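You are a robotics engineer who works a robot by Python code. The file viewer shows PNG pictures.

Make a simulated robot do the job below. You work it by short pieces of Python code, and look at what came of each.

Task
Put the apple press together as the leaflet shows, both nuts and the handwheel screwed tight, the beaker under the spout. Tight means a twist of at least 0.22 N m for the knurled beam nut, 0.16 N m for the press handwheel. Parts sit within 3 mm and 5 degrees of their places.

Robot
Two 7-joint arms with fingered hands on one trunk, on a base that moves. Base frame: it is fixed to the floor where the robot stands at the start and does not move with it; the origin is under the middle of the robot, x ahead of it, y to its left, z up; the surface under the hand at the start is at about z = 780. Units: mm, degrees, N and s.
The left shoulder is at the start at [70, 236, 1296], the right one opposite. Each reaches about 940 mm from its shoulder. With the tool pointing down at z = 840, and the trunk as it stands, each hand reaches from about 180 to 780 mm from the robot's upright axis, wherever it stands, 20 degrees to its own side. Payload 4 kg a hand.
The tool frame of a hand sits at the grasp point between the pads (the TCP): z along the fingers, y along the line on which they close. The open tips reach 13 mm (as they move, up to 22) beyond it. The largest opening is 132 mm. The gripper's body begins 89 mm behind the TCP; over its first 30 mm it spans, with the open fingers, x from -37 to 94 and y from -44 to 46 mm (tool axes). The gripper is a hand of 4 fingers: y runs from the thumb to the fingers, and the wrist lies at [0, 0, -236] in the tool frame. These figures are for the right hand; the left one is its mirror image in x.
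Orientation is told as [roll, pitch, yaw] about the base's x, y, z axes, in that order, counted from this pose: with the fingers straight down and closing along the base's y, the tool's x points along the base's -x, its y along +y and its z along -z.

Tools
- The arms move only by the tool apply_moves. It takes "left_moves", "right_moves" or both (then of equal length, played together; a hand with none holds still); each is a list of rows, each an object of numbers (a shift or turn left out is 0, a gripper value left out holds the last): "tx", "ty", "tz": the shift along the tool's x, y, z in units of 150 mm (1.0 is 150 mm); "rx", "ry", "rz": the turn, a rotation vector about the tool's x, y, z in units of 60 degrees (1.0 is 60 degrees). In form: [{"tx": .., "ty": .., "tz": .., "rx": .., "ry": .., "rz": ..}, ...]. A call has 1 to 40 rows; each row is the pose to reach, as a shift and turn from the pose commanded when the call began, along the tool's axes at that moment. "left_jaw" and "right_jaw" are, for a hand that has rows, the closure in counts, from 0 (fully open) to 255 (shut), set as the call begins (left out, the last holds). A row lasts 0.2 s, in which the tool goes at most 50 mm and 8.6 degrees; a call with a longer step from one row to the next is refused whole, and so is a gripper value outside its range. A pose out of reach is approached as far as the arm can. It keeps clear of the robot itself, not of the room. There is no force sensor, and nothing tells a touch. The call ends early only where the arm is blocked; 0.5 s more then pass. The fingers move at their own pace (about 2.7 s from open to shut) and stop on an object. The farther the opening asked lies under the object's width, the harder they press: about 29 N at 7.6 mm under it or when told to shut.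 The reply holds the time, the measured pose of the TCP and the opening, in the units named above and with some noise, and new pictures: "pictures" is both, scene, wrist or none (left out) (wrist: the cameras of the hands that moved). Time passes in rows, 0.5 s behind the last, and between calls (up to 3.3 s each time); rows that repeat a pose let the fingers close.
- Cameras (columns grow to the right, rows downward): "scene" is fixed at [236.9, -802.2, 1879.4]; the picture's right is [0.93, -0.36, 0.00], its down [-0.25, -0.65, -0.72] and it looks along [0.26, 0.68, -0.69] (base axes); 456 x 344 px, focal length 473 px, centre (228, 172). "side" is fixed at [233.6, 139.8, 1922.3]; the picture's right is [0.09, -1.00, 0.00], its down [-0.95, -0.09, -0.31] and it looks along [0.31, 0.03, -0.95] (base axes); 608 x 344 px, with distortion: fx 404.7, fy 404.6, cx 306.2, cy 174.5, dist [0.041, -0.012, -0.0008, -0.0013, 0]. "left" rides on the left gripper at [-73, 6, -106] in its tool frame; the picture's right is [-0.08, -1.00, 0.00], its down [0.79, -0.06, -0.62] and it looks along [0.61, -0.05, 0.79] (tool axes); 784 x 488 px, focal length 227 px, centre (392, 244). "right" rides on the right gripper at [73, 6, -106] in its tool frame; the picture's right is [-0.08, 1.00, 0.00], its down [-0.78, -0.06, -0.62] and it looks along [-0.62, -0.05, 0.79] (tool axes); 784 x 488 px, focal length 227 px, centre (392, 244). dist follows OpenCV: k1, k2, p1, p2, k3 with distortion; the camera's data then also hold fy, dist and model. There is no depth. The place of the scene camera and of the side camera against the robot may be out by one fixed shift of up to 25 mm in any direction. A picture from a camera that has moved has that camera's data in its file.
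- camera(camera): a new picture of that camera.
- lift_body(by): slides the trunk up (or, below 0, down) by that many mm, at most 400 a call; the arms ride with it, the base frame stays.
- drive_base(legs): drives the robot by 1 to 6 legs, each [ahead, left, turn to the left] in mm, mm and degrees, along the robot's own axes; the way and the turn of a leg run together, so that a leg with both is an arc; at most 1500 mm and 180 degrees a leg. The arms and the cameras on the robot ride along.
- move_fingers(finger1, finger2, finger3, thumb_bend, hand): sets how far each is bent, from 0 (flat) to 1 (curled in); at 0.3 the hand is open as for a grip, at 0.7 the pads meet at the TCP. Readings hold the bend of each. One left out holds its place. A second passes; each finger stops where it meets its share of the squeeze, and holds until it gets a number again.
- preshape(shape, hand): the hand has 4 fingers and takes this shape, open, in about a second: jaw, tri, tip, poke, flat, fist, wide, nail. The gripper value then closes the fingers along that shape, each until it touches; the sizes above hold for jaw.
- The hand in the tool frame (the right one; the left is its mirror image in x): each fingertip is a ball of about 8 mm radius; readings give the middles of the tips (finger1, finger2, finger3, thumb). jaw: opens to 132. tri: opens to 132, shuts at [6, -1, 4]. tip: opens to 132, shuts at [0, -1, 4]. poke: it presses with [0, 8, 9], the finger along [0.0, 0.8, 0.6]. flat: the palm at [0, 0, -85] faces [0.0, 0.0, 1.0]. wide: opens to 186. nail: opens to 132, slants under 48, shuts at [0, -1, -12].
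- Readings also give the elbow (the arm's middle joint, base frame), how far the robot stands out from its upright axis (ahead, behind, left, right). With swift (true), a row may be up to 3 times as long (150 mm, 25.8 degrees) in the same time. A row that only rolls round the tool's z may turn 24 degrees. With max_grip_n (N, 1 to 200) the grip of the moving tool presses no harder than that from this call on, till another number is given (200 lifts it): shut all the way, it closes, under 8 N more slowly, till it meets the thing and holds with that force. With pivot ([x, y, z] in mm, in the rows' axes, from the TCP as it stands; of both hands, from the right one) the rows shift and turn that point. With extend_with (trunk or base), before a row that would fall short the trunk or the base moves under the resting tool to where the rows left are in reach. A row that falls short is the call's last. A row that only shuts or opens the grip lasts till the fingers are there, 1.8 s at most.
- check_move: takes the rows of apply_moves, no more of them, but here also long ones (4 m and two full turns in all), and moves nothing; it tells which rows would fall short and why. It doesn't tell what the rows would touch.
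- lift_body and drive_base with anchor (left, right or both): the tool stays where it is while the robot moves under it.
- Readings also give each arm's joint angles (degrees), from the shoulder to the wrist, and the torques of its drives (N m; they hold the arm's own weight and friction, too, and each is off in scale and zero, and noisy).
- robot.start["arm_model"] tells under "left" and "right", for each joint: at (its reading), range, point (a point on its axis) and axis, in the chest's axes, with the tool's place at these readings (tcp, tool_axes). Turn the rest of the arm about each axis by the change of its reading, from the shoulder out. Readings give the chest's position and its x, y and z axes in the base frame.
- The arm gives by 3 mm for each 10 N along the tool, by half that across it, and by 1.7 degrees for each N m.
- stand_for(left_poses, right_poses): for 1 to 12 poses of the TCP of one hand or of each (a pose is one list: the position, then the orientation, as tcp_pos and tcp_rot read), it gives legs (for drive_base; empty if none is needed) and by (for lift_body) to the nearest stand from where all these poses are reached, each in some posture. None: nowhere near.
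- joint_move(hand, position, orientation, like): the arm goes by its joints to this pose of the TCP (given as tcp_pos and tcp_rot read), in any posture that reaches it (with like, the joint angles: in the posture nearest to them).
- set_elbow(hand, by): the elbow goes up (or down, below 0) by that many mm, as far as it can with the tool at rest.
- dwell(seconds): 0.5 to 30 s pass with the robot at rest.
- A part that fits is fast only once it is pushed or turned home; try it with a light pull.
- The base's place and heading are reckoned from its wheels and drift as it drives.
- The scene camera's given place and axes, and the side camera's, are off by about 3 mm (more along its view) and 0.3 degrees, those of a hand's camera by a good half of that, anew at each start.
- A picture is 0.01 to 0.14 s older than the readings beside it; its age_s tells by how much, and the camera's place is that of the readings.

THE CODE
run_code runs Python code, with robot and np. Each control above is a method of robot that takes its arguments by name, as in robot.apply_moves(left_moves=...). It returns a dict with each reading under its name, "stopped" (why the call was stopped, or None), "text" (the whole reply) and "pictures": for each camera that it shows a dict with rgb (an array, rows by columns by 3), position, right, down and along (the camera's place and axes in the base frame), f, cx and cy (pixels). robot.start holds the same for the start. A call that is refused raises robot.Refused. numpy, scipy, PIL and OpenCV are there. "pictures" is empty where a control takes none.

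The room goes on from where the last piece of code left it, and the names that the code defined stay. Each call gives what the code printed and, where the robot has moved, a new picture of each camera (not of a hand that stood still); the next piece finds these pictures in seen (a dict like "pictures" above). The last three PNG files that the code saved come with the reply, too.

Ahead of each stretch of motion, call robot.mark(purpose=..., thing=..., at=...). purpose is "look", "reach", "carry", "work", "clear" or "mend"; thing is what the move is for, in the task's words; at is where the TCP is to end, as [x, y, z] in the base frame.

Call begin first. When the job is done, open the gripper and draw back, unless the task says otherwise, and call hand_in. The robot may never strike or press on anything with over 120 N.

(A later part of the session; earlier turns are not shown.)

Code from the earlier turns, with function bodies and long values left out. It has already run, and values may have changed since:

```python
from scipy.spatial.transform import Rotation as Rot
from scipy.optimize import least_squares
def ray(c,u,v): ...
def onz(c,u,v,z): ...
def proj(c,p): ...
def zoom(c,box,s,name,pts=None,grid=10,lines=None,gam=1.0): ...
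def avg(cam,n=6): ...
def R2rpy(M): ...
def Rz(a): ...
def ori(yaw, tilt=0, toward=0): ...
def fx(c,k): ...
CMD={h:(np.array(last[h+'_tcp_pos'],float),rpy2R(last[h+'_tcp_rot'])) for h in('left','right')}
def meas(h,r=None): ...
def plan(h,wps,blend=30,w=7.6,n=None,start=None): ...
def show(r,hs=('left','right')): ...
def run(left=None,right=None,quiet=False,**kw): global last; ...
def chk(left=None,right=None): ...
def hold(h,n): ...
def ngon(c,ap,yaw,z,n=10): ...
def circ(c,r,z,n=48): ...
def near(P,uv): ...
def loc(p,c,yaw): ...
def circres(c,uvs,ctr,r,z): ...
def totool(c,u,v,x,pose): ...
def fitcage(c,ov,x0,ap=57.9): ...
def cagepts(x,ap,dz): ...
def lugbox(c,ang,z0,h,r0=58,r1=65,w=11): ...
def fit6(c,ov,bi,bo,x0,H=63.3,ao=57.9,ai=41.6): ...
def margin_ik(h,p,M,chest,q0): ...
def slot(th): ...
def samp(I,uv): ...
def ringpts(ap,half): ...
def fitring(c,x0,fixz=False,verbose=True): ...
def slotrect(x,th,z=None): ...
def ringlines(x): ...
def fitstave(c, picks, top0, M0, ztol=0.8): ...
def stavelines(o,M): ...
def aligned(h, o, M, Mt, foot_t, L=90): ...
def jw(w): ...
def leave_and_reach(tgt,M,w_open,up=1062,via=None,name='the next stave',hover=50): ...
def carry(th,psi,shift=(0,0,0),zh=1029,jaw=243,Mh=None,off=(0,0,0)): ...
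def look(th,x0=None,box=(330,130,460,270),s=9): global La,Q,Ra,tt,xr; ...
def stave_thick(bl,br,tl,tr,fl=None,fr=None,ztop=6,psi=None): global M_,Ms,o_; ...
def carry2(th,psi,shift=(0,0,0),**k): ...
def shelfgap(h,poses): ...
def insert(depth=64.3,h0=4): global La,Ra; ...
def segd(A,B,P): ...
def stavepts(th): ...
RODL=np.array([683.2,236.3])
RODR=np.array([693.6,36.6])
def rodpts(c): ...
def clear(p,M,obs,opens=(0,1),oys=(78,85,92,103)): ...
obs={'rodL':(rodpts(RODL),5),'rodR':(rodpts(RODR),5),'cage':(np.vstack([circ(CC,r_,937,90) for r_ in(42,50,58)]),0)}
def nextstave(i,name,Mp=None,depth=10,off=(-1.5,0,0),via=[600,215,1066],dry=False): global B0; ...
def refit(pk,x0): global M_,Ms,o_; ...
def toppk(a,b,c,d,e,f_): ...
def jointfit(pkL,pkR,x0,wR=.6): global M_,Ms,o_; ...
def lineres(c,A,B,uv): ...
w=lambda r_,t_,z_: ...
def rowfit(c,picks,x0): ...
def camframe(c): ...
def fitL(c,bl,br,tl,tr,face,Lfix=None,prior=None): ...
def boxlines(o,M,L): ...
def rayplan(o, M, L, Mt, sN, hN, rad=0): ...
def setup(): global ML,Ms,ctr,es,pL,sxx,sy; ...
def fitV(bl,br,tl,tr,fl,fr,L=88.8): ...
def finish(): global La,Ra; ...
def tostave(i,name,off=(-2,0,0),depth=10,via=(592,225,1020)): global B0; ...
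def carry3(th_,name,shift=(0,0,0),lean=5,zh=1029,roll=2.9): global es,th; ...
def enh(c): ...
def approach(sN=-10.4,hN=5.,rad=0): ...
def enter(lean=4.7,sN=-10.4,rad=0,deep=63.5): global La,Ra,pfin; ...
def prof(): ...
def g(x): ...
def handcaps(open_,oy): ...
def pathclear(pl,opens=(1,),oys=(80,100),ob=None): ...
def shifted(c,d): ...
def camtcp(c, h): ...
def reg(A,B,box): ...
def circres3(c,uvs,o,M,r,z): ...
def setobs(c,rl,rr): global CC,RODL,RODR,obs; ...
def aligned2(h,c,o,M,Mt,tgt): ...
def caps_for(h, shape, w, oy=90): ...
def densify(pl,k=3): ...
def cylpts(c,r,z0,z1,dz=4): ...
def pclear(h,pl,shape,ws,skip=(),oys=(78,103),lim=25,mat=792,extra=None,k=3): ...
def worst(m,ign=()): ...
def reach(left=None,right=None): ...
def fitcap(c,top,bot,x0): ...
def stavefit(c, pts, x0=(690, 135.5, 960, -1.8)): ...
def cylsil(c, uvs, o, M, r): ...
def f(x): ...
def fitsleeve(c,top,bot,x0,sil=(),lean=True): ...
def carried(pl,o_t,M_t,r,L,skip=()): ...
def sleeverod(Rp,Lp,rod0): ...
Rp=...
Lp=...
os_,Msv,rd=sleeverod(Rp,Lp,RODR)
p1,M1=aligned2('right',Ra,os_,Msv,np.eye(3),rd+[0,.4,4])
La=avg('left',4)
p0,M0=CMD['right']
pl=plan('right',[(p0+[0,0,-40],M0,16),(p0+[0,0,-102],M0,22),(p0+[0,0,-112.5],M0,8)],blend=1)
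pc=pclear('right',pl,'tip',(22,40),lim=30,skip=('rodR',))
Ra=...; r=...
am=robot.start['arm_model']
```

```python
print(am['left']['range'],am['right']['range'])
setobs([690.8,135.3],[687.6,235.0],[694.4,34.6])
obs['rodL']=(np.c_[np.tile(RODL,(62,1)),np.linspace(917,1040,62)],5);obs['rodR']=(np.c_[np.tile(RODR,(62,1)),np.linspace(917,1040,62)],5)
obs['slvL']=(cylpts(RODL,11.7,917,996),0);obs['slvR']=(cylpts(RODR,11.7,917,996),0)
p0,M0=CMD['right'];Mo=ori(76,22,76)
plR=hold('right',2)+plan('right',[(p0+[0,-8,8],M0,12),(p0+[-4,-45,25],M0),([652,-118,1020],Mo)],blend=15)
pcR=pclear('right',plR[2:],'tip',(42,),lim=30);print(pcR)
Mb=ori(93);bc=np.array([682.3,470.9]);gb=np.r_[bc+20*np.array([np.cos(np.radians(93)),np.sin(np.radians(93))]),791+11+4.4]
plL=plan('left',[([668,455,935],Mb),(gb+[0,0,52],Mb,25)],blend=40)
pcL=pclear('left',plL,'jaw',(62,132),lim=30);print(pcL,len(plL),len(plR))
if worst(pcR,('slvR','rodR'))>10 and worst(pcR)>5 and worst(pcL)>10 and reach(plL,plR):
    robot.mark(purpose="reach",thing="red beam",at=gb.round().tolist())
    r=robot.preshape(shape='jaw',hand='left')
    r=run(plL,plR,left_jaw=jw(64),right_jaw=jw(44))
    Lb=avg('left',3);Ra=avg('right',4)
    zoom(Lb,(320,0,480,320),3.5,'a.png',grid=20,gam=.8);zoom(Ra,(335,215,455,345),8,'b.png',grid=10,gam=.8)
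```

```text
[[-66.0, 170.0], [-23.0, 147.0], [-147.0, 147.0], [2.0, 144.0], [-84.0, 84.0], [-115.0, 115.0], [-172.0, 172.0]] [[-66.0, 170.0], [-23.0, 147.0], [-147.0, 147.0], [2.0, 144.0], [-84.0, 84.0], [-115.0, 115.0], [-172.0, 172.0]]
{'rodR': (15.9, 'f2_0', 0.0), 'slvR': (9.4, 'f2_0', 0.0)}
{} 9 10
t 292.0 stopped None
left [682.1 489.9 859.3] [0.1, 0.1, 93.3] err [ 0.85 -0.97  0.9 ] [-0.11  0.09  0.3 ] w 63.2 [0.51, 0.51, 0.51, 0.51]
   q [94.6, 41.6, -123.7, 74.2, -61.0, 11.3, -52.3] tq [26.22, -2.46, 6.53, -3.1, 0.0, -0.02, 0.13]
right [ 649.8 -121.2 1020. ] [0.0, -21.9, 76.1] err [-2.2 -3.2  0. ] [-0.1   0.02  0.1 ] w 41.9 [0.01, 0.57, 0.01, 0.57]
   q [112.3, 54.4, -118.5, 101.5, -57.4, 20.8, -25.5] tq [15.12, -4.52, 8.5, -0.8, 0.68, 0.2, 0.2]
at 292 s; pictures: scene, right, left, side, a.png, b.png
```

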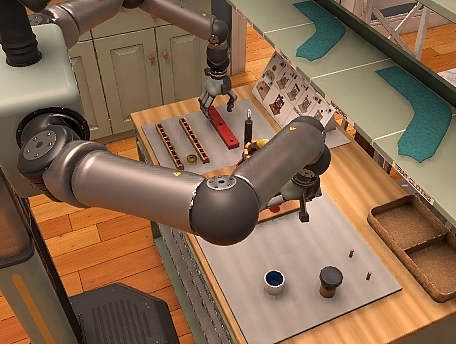

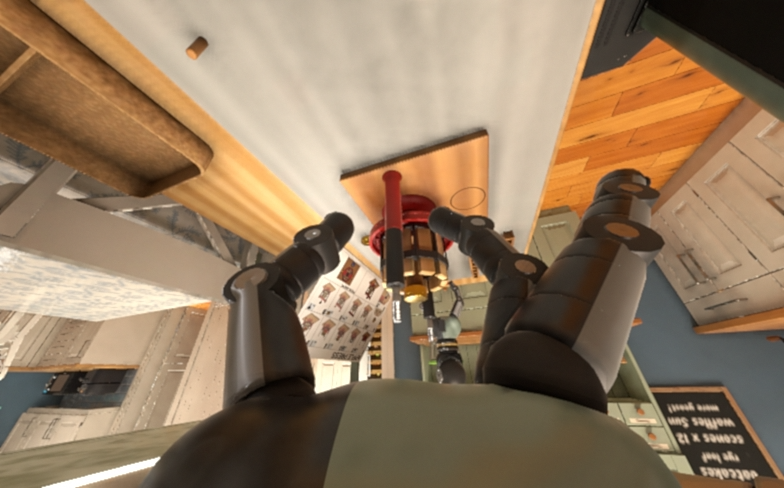

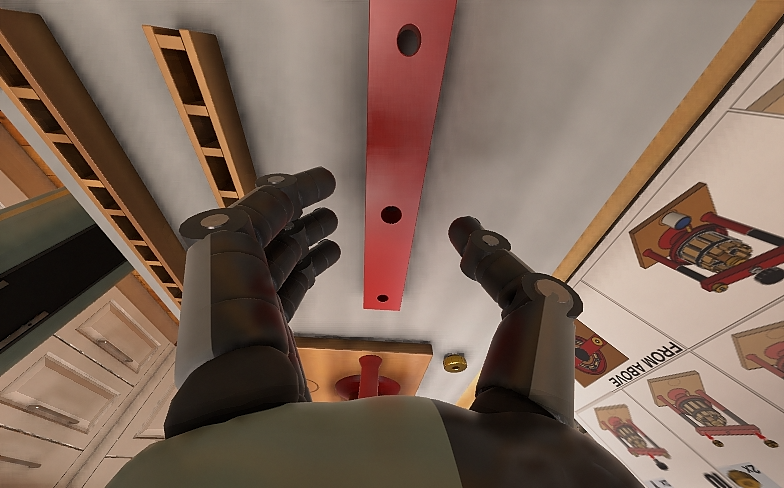

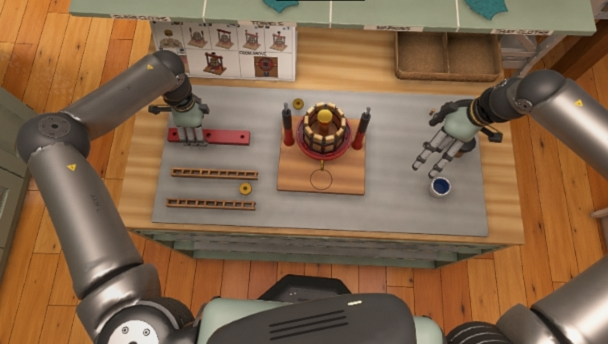

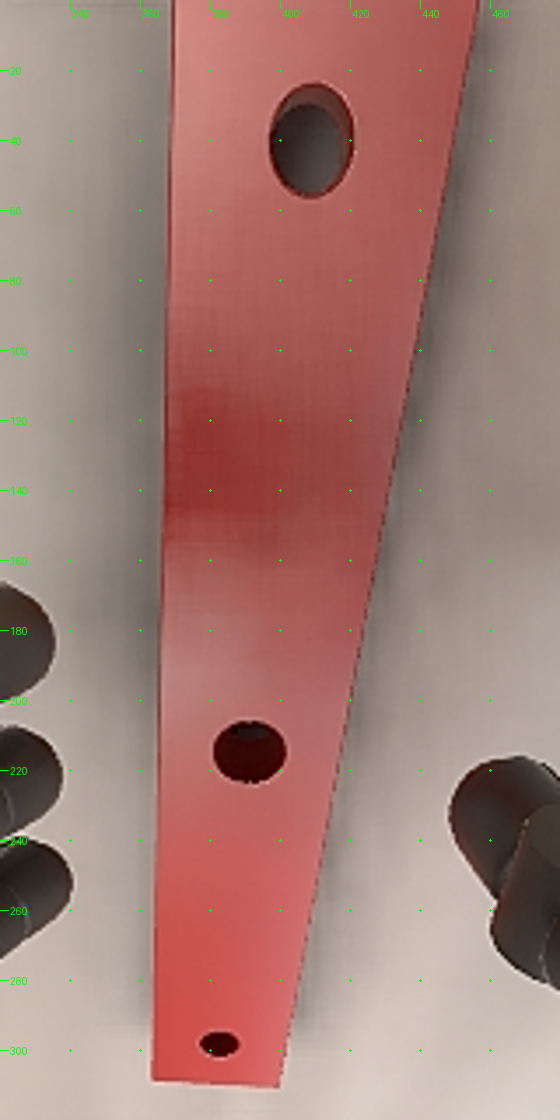

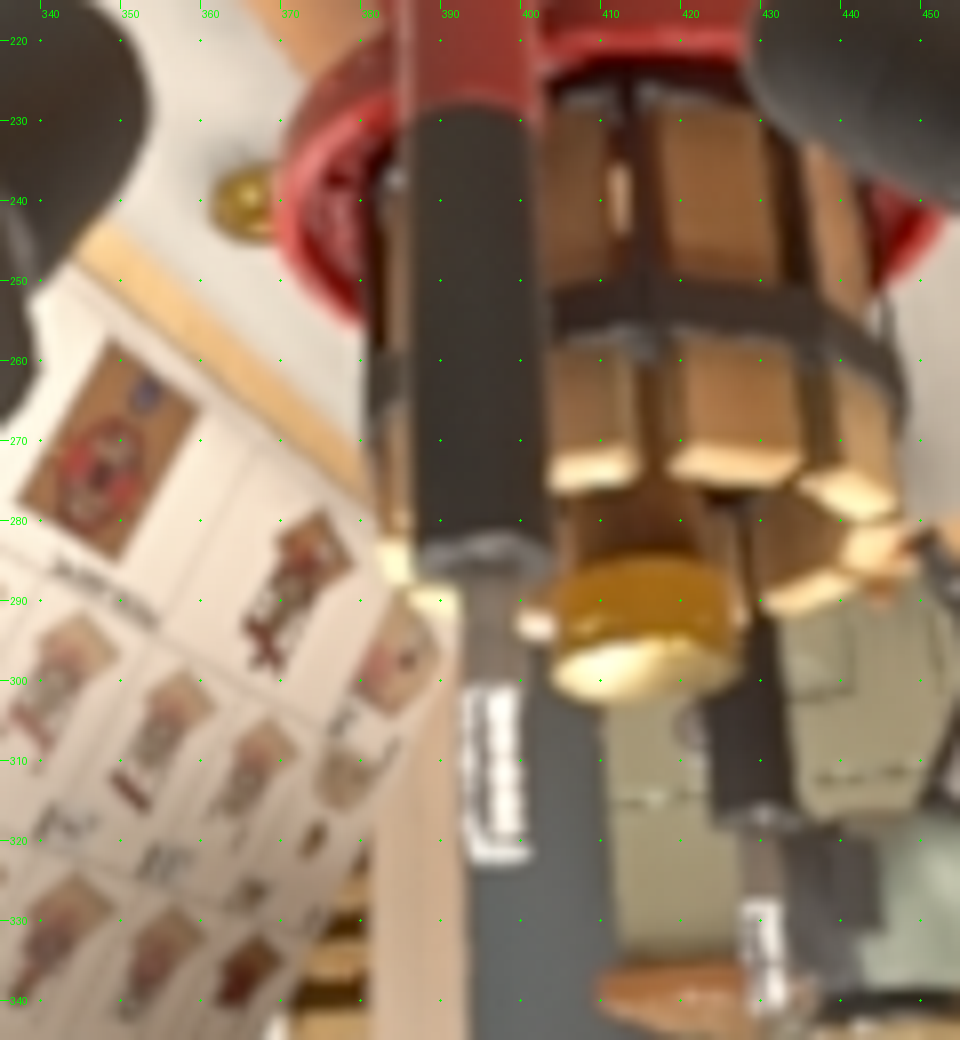

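```python
zoom(Ra,(380,262,450,348),13,'a.png',grid=5,gam=.8)
Sd=avg('side',6);zoom(Sd,(275,92,380,165),11,'b.png',grid=5,gam=.8)
zoom(Lb,(360,15,460,65),12,'c.png',grid=5,gam=.8)
```

```text
at 292 s; pictures: a.png, b.png, c.png
```

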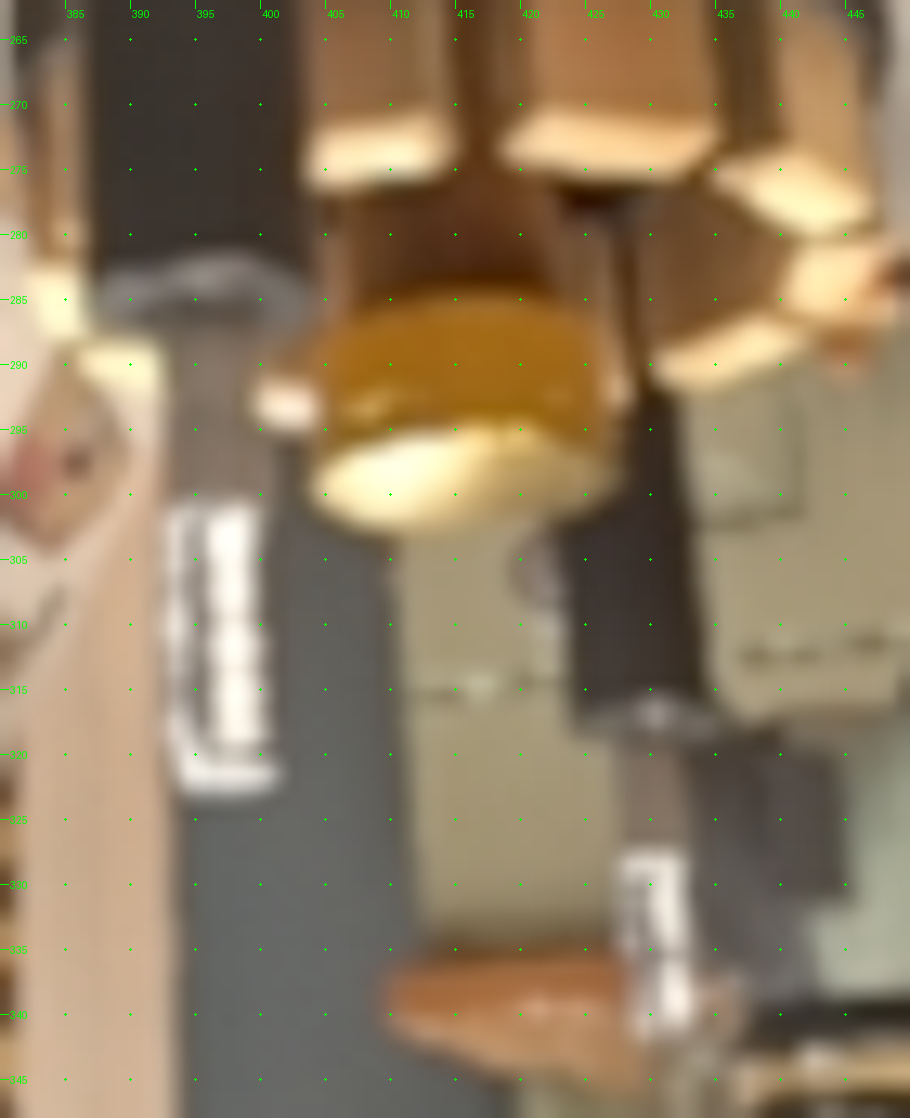

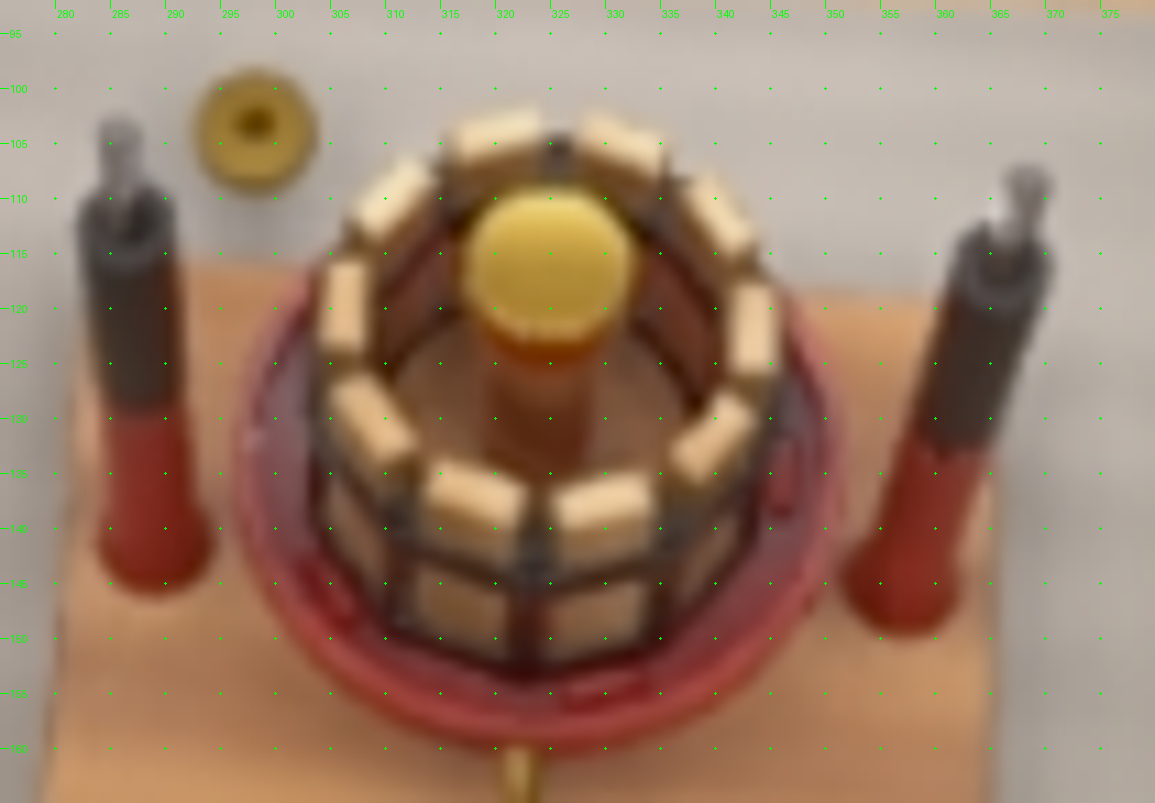

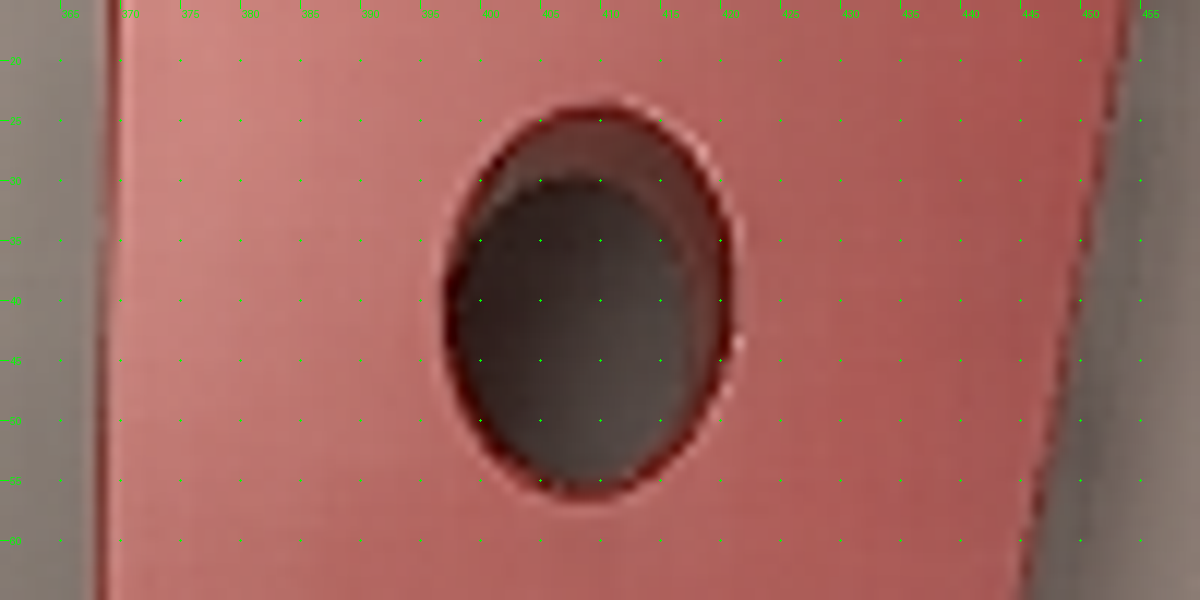

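```python
# right camera: rods 200 apart
pk=[(0,0,(397.2,321.7)),(1,0,(431.2,340.8)),(0,1,(396.6,301.2)),(1,1,(430,327.6)),(0,2,(395.7,284.6)),(1,2,(429.5,317.5))]
def f(x):
    d=np.array([np.cos(np.radians(x[2])),np.sin(np.radians(x[2]))]);zs=[x[3],x[3]-25.3,x[4]]
    return np.r_[np.concatenate([proj(Ra,np.r_[x[:2]+(2*i-1)*100*d,zs[k]])[0]-uv for i,k,uv in pk]),(x[1]-134)/4]
s_=least_squares(f,[691,135,92,1039,996]);xa=s_.x;print(xa,s_.fun.round(1))
s2=least_squares(lambda x:proj(Ra,[x[0],xa[1],x[1]])[0]-[415.6,298.7],[690,986]);print('cap x,z',s2.x,'dx',s2.x[0]-xa[0],'below sleeve tops',xa[4]-s2.x[1])
# side camera
Sf=fx(Sd,'side');zc=s2.x[1]-xa[4]+996
mid=(onz(Sf,286.4,112.3,996)+onz(Sf,366.2,116,996))/2;mid2=(onz(Sf,285.8,104.6,1039)+onz(Sf,368.4,108.8,1039))/2
cp=onz(Sf,324.9,115.9,zc);bk=np.mean([onz(Sf,u,v,961) for u,v in((320.2,104.2),(331.3,105),(340.4,111.6),(343.5,121.7),(339.6,131.6),(329.6,137.5),(318.2,136.8),(308.9,130.1),(306.2,119.8),(310.7,110))],0)
print(mid,mid2,'cap',cp-mid,'basket',bk-mid)
# beam
hl=[(396.8,41),(401,27.7),(409.5,23.5),(418,28.5),(421.3,40),(417,52.8),(408.5,57),(400,52)];hlb=[(402,32),(408,29.7),(415,33),(417.8,41)]
hm=[(380.7,214.8),(391,205.6),(401.7,214.8),(391,223.5)];hr=[(377,298.3),(382.5,294.6),(388.3,298.3),(382.5,302)]
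eL=[(369,20),(368,60),(366.5,150),(364.8,230),(363,308.5)];eR=[(453.2,20),(445.6,60),(429,150),(414.5,230),(399.7,310.7)]
def lineres(c,uvs,a,b):
    A,B=proj(c,np.array([a,b]));t=(B-A)/np.linalg.norm(B-A);return np.array([(u[0]-A[0])*t[1]-(u[1]-A[1])*t[0] for u in uvs])
def beamres(c,o,M,P,W,rh,rm,T):
    g=lambda y:o+M@[0,y,0];out=[]
    for k,y,r_,z in(('hl',100,rh,0),('hlb',100,rh,-T),('hm',0,rm,0),('hr',-100,rh,0)):
        if k in P: out.append(circres3(c,P[k],g(y),M,r_,z))
    for k,s in(('eL',-1),('eR',1)):
        if k in P: out.append(lineres(c,P[k],o+M@[s*W/2,100,0],o+M@[s*W/2,-110,0]))
    return np.concatenate(out)
P=dict(hl=hl,hlb=hlb,hm=hm,hr=hr,eL=eL,eR=eR)
def f(x): return np.r_[beamres(Lb,x[:3],Rot.from_rotvec(np.radians(x[3:6])).as_matrix(),P,*x[6:]),x[3:5]/.3]
s_=least_squares(f,[682,471,811,0,0,3,40,6,7,21]);print(s_.x,np.sqrt(np.mean(s_.fun**2)));BM=s_.x
```

```text
[ 692.    135.58   91.9  1038.08  993.57] [ 0.   0.4  0.4  0.9 -0.2 -1.   0.1 -0.1  0.1  0.3 -0.5 -0.3  0.4]
cap x,z [692.08 983.89] dx 0.07901158286392729 below sleeve tops 9.683053916152744
[689.71 130.37 996.  ] [ 687.8   130.31 1039.  ] cap [-0.2   2.91 -9.68] basket [ -1.23   1.85 -35.  ]
[685.56 473.05 814.16  -0.04  -0.05   2.52  39.85   6.13   7.98  20.89] 0.21525278979977253
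at 292 s; pictures: none, as the robot has not moved
```

```python
Sd=avg('side',20);Sf=fx(Sd,'side');I=Sd['rgb']
from scipy.ndimage import map_coordinates
def edge(F,v,u0,w=2.5):
    us=np.linspace(u0-w,u0+w,51);p=map_coordinates(F,[np.full(51,v),us],order=3);g=np.abs(np.gradient(p));g=np.maximum(g-g.max()*.4,0);return (us*g).sum()/g.sum()
Fy=I[...,1]+I[...,0]*.3-I[...,2];Fg=I[...,1];Fl=I.mean(2)
def axis_y(F,rows,l,r_,x0):
    out=[]
    for v in rows:
        a=edge(F,v,l(v));b=edge(F,v,r_(v));o,d=ray(Sf,(a+b)/2,v);p=o+d*(x0-o[0])/d[0];out.append((p[1],p[2],b-a))
    return np.array(out)
for nm,F,rows,l,r_,x0 in(('cap',Fg,(115,116,117),lambda v:317.2,lambda v:332.6,690),
    ('colL',Fg,(132,134,136),lambda v:284.4,lambda v:292.3,686.5),('colR',Fg,(136,138,140),lambda v:357-(v-136)*.3,lambda v:364.3-(v-136)*.3,693),
    ('slvL',Fl,(118,121,124),lambda v:282.6+(v-118)*.13,lambda v:291.2+(v-118)*.06,686.5),('slvR',Fl,(121,124,127),lambda v:360.5-(v-121)*.25,lambda v:369.5-(v-121)*.33,693),
    ('rim',Fg,(132,133,134),lambda v:296.3,lambda v:351.6,689.7)):
    print(nm,axis_y(F,rows,l,r_,x0).round(1).tolist())
# stave-top centroids
from scipy import ndimage as ni
m=np.clip(I[...,1]-140,0,None)*(I[...,0]-I[...,2]>30)*(I[...,2]>115);P=[]
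for u,v in((320.2,104.2),(331.3,105),(340.4,111.6),(343.5,121.7),(339.6,131.6),(329.6,137.5),(318.2,136.8),(308.9,130.1),(306.2,119.8),(310.7,110)):
    yy,xx=np.mgrid[:344,:608];w=m*(((xx-u)**2+(yy-v)**2)<30);P.append(onz(Sf,(w*xx).sum()/w.sum(),(w*yy).sum()/w.sum(),961))
P=np.array(P);print('basket',P.mean(0),np.linalg.norm(P[:,:2]-P.mean(0)[:2],axis=1).round(1))
```

```text
cap [[134.6, 990.1, 14.8], [134.6, 984.6, 14.9], [134.7, 978.9, 14.9]]
colL [[232.0, 875.3, 8.3], [232.1, 861.7, 8.1], [232.2, 847.7, 7.8]]
colR [[32.7, 872.8, 8.4], [32.4, 858.9, 8.3], [32.4, 844.6, 8.3]]
slvL [[231.5, 962.9, 8.9], [231.7, 945.2, 8.8], [231.9, 927.0, 8.4]]
slvR [[31.7, 968.1, 9.0], [32.1, 950.2, 8.9], [32.1, 931.9, 8.7]]
rim [[132.9, 887.7, 54.2], [134.2, 880.7, 54.6], [134.0, 874.0, 54.4]]
basket [691.03 132.41 961.  ] [50.9 50.4 49.7 47.5 48.5 49.5 49.1 50.1 49.6 50.1]
at 292 s; pictures: none, as the robot has not moved
```

```python
dl=(CMD['left'][0]-camtcp(Lb,'left'));print(dl)
Mb=Rz(90+BM[5]-meas('left')[1].shape[0]*0-R2rpy(meas('left')[1])[2])@CMD['left'][1]
gb=BM[:3]+Rz(BM[5])@[0,23,-10.8]+dl-Mb@[0,-.7,4.4]
pl=plan('left',[(gb+[0,0,22],Mb,20),(gb,Mb,11)],blend=8)
r=run(pl,left_jaw=jw(56))
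L1=avg('left',3);zoom(L1,(320,0,480,360),3,'a.png',grid=20,gam=.8);print(r['left_fingertips'])
```

```text
[-3.06  1.7  -0.62]
t 293.5 stopped None
left [680.9 497.6 807.2] [0.3, 0.1, 92.3] err [ 0.12 -0.1   0.05] [-0.11  0.3   0.08] w 55.4 [0.53, 0.53, 0.53, 0.53]
   q [88.4, 39.6, -124.4, 68.4, -56.1, 11.3, -55.1] tq [27.24, -0.53, 5.58, -2.64, 0.09, -0.16, 0.13]
[[-22.7, 34.8, 5.1], [-0.2, 36.1, 5.4], [23.6, 36.2, 4.8], [0.6, -37.0, 3.4]]
at 293 s; pictures: scene, left, side, a.png
```

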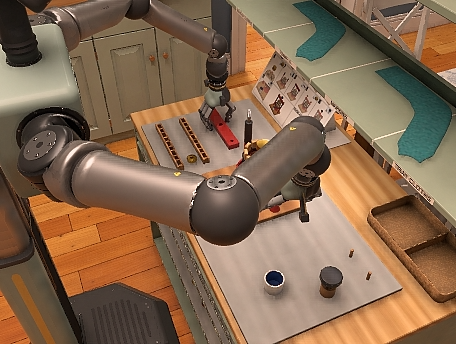

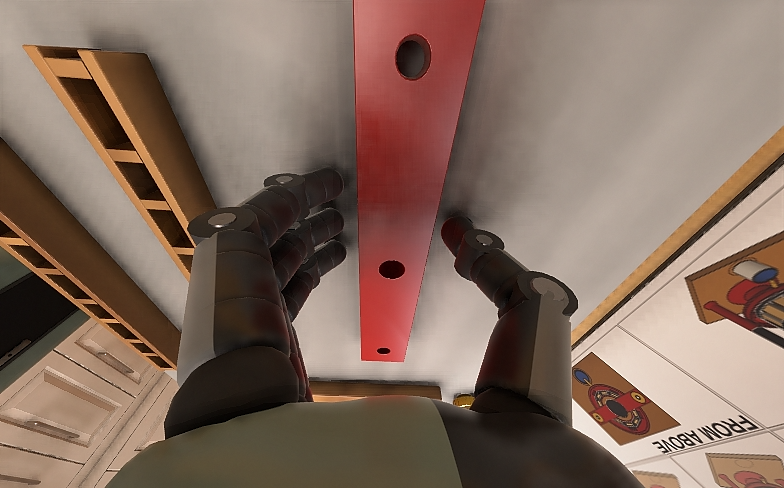

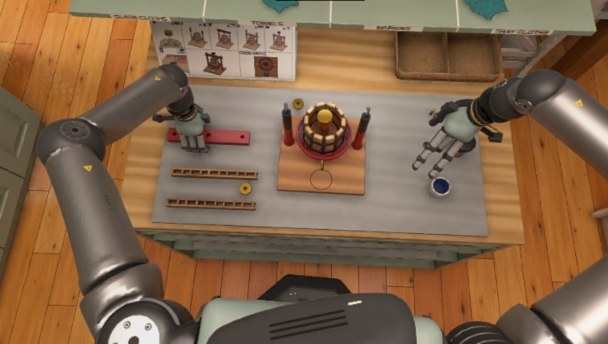

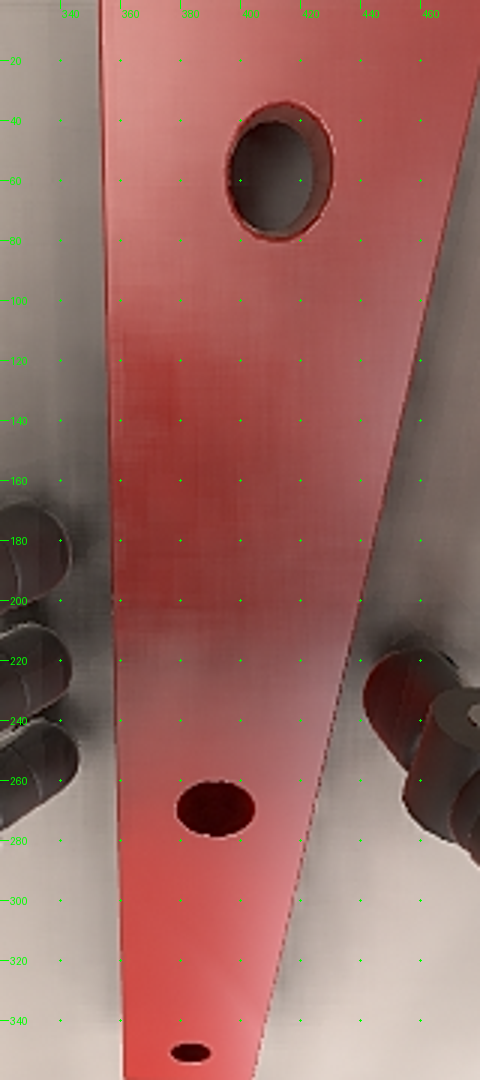

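```python
WB,RH,RM,TB=BM[6:]
def fitbeam(c,P,x0,level=False):
    def f(x): return np.r_[beamres(c,x[:3],Rot.from_rotvec(np.radians(x[3:6])).as_matrix(),P,WB,RH,RM,TB),x[3:5]/(.3 if level else 5)]
    s_=least_squares(f,x0);x=s_.x;print('beam',x,'rms %.2f'%np.sqrt(np.mean(s_.fun**2)))
    return x[:3],Rot.from_rotvec(np.radians(x[3:6])).as_matrix()
P1=dict(hl=[(395.3,57),(400.5,40),(413.5,33.3),(426,39),(431.3,55),(425.5,73.5),(412.5,80.5),(400.5,74.5)],hm=[(378.5,269.5),(392,260.3),(405,269.5),(392,279)],hr=[(376.7,350.8),(383.3,347.7),(390.3,350.8),(383.3,354)],
        eL=[(353.5,20),(355.3,100),(357.3,200),(359.3,280),(361,359)],eR=[(479.5,24),(461.5,100),(440.5,200),(423,280),(404.5,359)])
ob,Mbm=fitbeam(L1,P1,BM[:6],level=True)
pm=camtcp(L1,'left');Mm=meas('left')[1];rel=Mbm.T@(pm+Mm@[0,-.6,4.4]-ob);print('tips rel beam top centre',rel, 'yaw',R2rpy(Mm)[2]-90)
p0,M0=CMD['left'];p0=p0-Mbm@[rel[0],0,0]
if -13<rel[2]<-7:
    r=run([(p0,M0)]*4,left_jaw=jw(31),max_grip_n=25);print(r['left_fingertips'])
    if 33<r['left_width']<42:
        robot.mark(purpose="carry",thing="red beam onto the rods",at=[690,158,1010])
        r=run(plan('left',[(p0+[0,0,25],M0,10)]));print(r['left_fingertips'])
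        L1=avg('left',3);zoom(L1,(320,0,500,370),3,'a.png',grid=20,gam=.8)
```

```text
beam [684.63 472.88 814.09  -0.14   0.01   2.59] rms 0.36
tips rel beam top centre [ -0.87  24.32 -11.24] yaw 2.299999999999983
t 295.4 stopped None
left [681.4 497.8 807.1] [0.5, 0.1, 92.3] err [-0.25  0.06 -0.05] [-0.12  0.5   0.08] w 36.9 [0.59, 0.6, 0.6, 0.59]
   q [88.3, 39.4, -124.4, 68.1, -56.1, 11.5, -55.2] tq [27.43, 0.0, 6.02, -2.97, 0.04, -0.38, 0.01]
[[-23.0, 26.0, 5.3], [0.7, 26.4, 4.7], [23.6, 25.1, 4.6], [0.0, -25.7, 3.1]]
t 296.5 stopped None
left [681.  499.  830.8] [0.4, -0.2, 92.3] err [-0.65  1.26 -1.35] [0.18 0.41 0.08] w 36.3 [0.6, 0.6, 0.59, 0.59]
   q [91.3, 41.1, -123.9, 71.2, -58.7, 11.0, -54.8] tq [29.55, -2.12, 6.69, -4.13, 0.22, 0.06, 0.08]
[[-23.6, 25.2, 5.2], [-0.3, 26.0, 5.6], [23.6, 25.1, 4.6], [-0.3, -26.0, 3.4]]
at 296 s; pictures: scene, left, side, a.png
```

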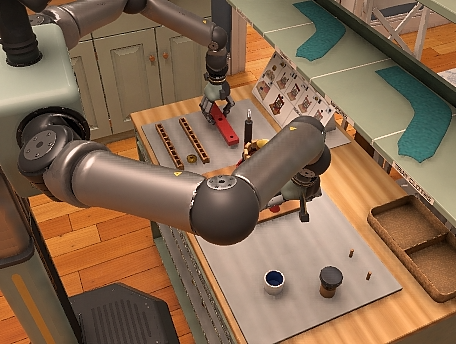

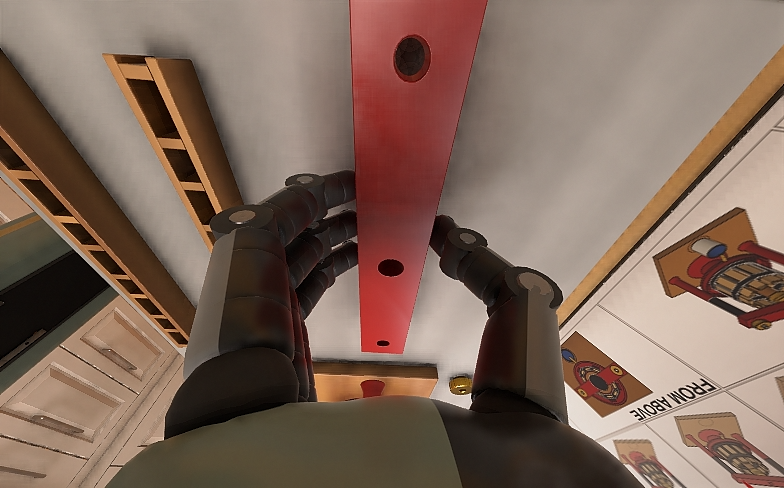

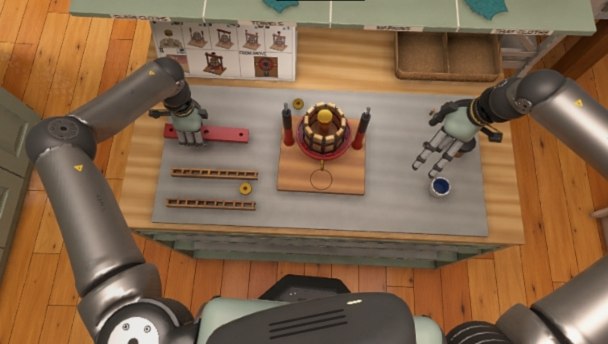

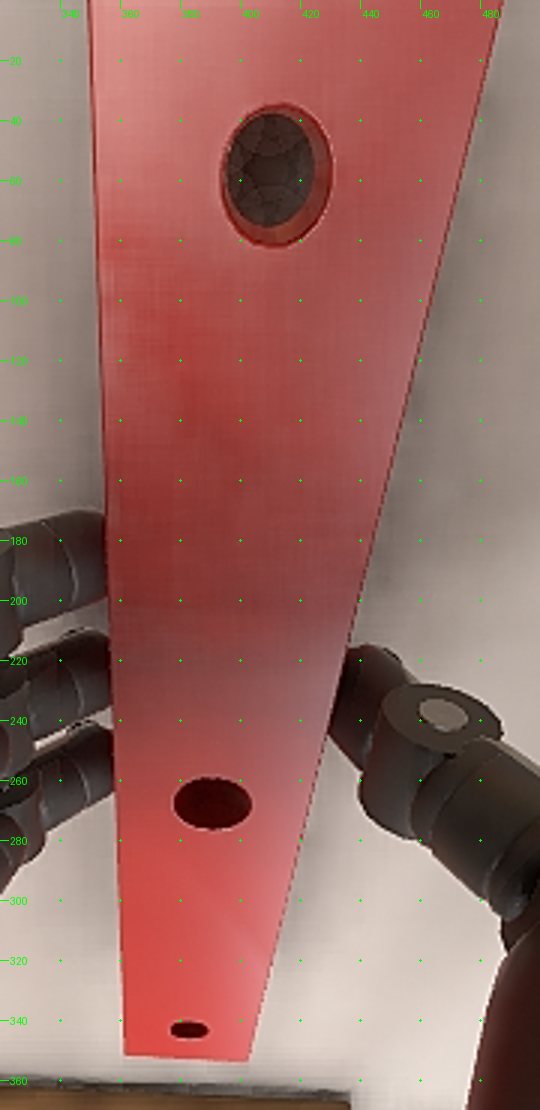

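```python
P2=dict(hl=[(393.7,58),(399,41),(412.5,34),(425.5,40),(431.3,56),(425.5,75),(411.5,82.7),(399,76.5)],hm=[(377.7,267.8),(390.7,258.7),(404,267.8),(390.7,276.8)],hr=[(376.3,343.2),(382.8,340),(389.3,343.2),(382.8,346.3)],
        eL=[(350.3,20),(353,100),(356,200),(358.7,280),(361.3,351)],eR=[(482.5,20),(463,100),(439.5,200),(420.5,280),(403,353)])
ob,Mbm=fitbeam(L1,P2,np.r_[ob+[0,0,25],0,0,2.5])
pm=camtcp(L1,'left');Mm=meas('left')[1];print('tips rel',Mbm.T@(pm+Mm@[0,-.6,4.4]-ob))
ob_t=Mm.T@(ob-pm);Mb_t=Mm.T@Mbm
def beampts():
    g=[[x,y,z] for x in(-20,0,20) for y in np.linspace(-120,120,49) for z in(0,-21)];return np.array(g,float)
BP=beampts()
from scipy.spatial import cKDTree
def beamclear(pl,skip=()):
    out={}
    for k,(P,r0) in obs.items():
        if k in skip: continue
        T=cKDTree(P)
        d=min(T.query((BP@Mb_t.T+ob_t)@M.T+p)[0].min() for p,M in densify(pl))-r0
        if d<40: out[k]=round(float(d),1)
    return out
p0,M0=CMD['left'];Me=Rz(92-90)@Mbm.T@M0
ctrP=np.r_[(RODL+RODR)/2,0]
e=ctrP+[0,0,1040+10+TB]-Me@ob_t
pl=plan('left',[([682,470,930],M0),([685,415,1072],Me),(e+[0,60,14],Me),(e+[0,0,11],Me),(e,Me,9)],blend=35)
pc=pclear('left',pl,'jaw',(38,),lim=35);bcl=beamclear(pl);print(len(pl),pc,bcl,e,R2rpy(Me))
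```

```text
beam [684.58 473.76 836.62   3.03   0.38   2.44] rms 0.29
tips rel [ -0.23  24.32 -10.72]
16 {'rodL': (28.3, 'f-23_0', 11.0)} {'rodL': 4.5, 'rodR': 5.2} [ 689.39  159.27 1064.47] [-0.33  3.03 91.77]
at 296 s; pictures: none, as the robot has not moved
```

```python
if worst(pc)>10 and reach(pl):
    r=run(pl+[pl[-1]]);print(r['left_fingertips'])
    La=avg('left',3);Ra=avg('right',4)
    zoom(La,(320,0,500,370),3,'a.png',grid=20,gam=.8);zoom(Ra,(365,290,465,365),11,'b.png',grid=5,gam=.8)
```

```text
t 300.7 stopped None
left [ 689.4  158.5 1064. ] [-0.2, 3.0, 91.9] err [ 0.01 -0.77 -0.47] [0.03 0.13 0.12] w 36.3 [0.6, 0.6, 0.59, 0.59]
   q [114.5, 8.9, -116.2, 77.2, -70.4, 28.9, -19.7] tq [32.43, 0.48, 8.47, -5.97, 0.43, 0.08, 0.1]
[[-23.6, 25.2, 5.2], [-0.3, 26.0, 5.6], [23.6, 25.1, 4.6], [-0.3, -26.0, 3.4]]
at 301 s; pictures: scene, left, side, a.png, b.png
```

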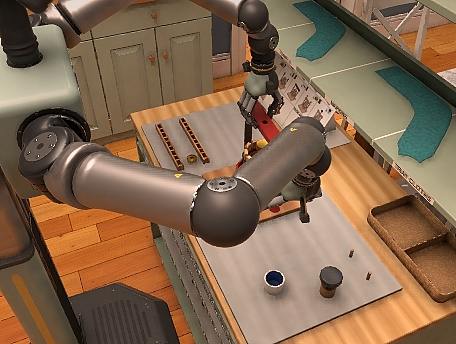

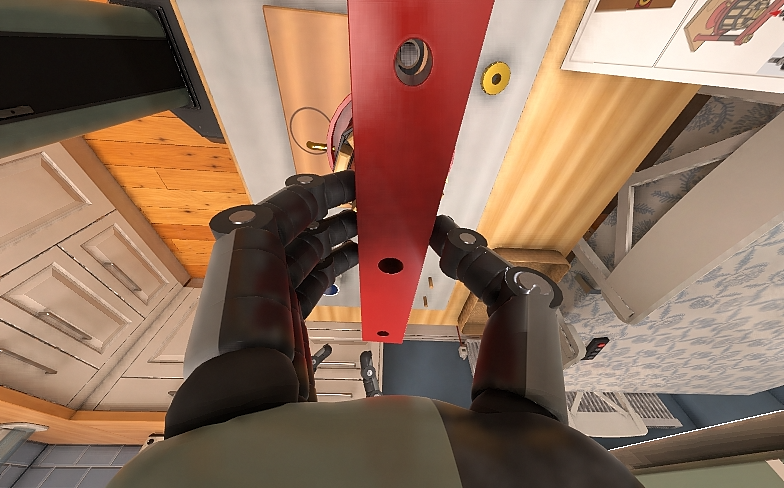

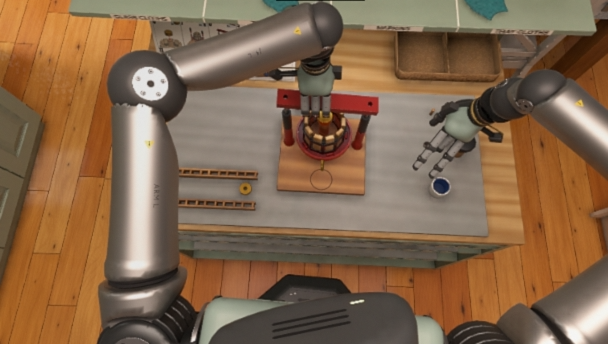

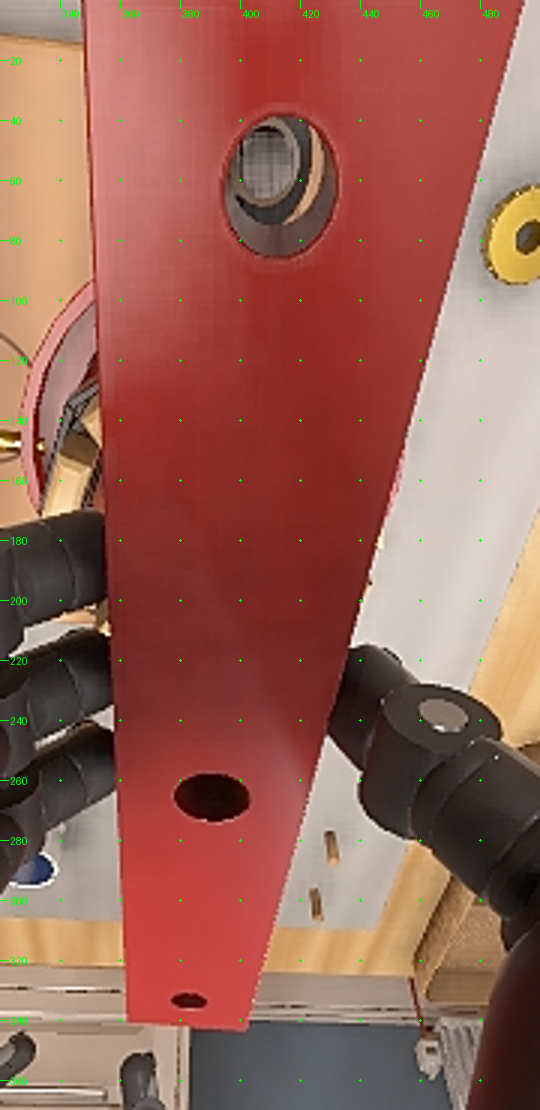

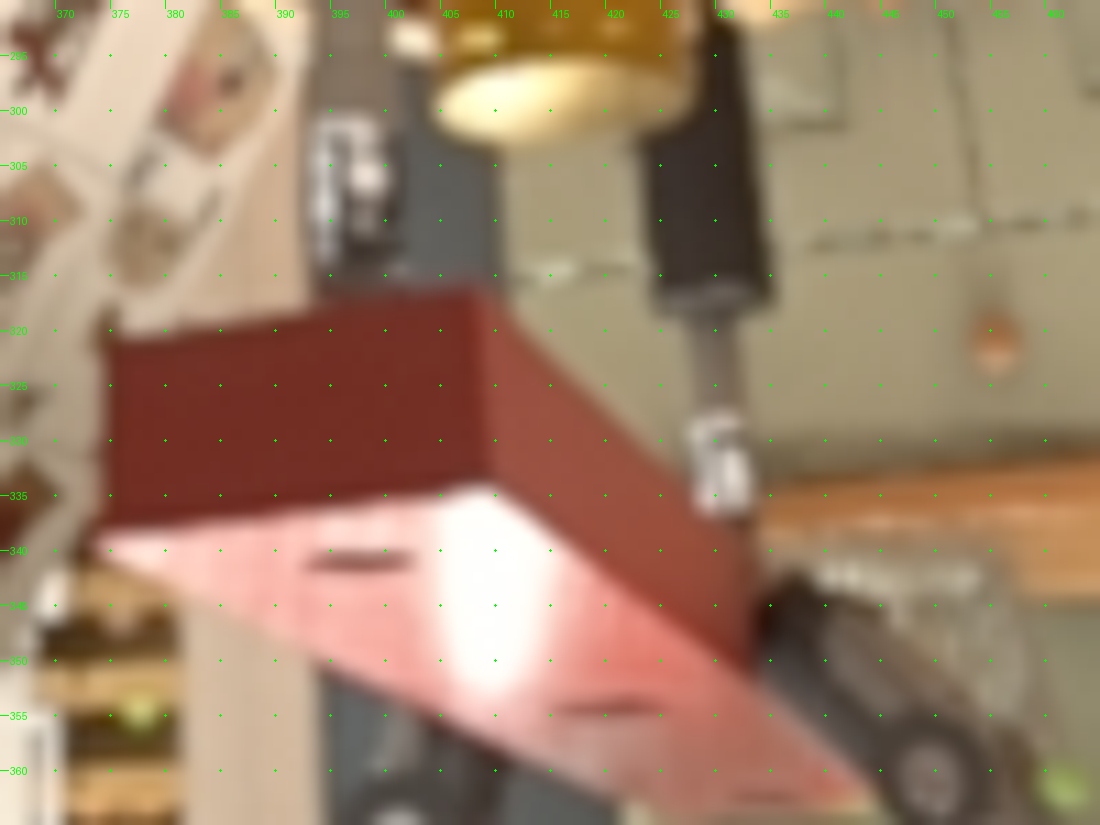

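```python
Lnow=seen['left'];print(np.abs(np.array(Lnow['rgb'],float)[320:350,360:405]-La['rgb'][320:350,360:405]).mean(),Lnow.get('age_s'))
zoom(La,(385,30,440,92),14,'a.png',grid=5,gam=.8)
zoom(La,(355,250,430,350),10,'b.png',grid=5,gam=.8)
L2=avg('left',2);zoom(L2,(355,250,430,350),10,'c.png',grid=5,gam=.8)
```

```text
11.011769547325102 0.046
at 301 s; pictures: a.png, b.png, c.png
```

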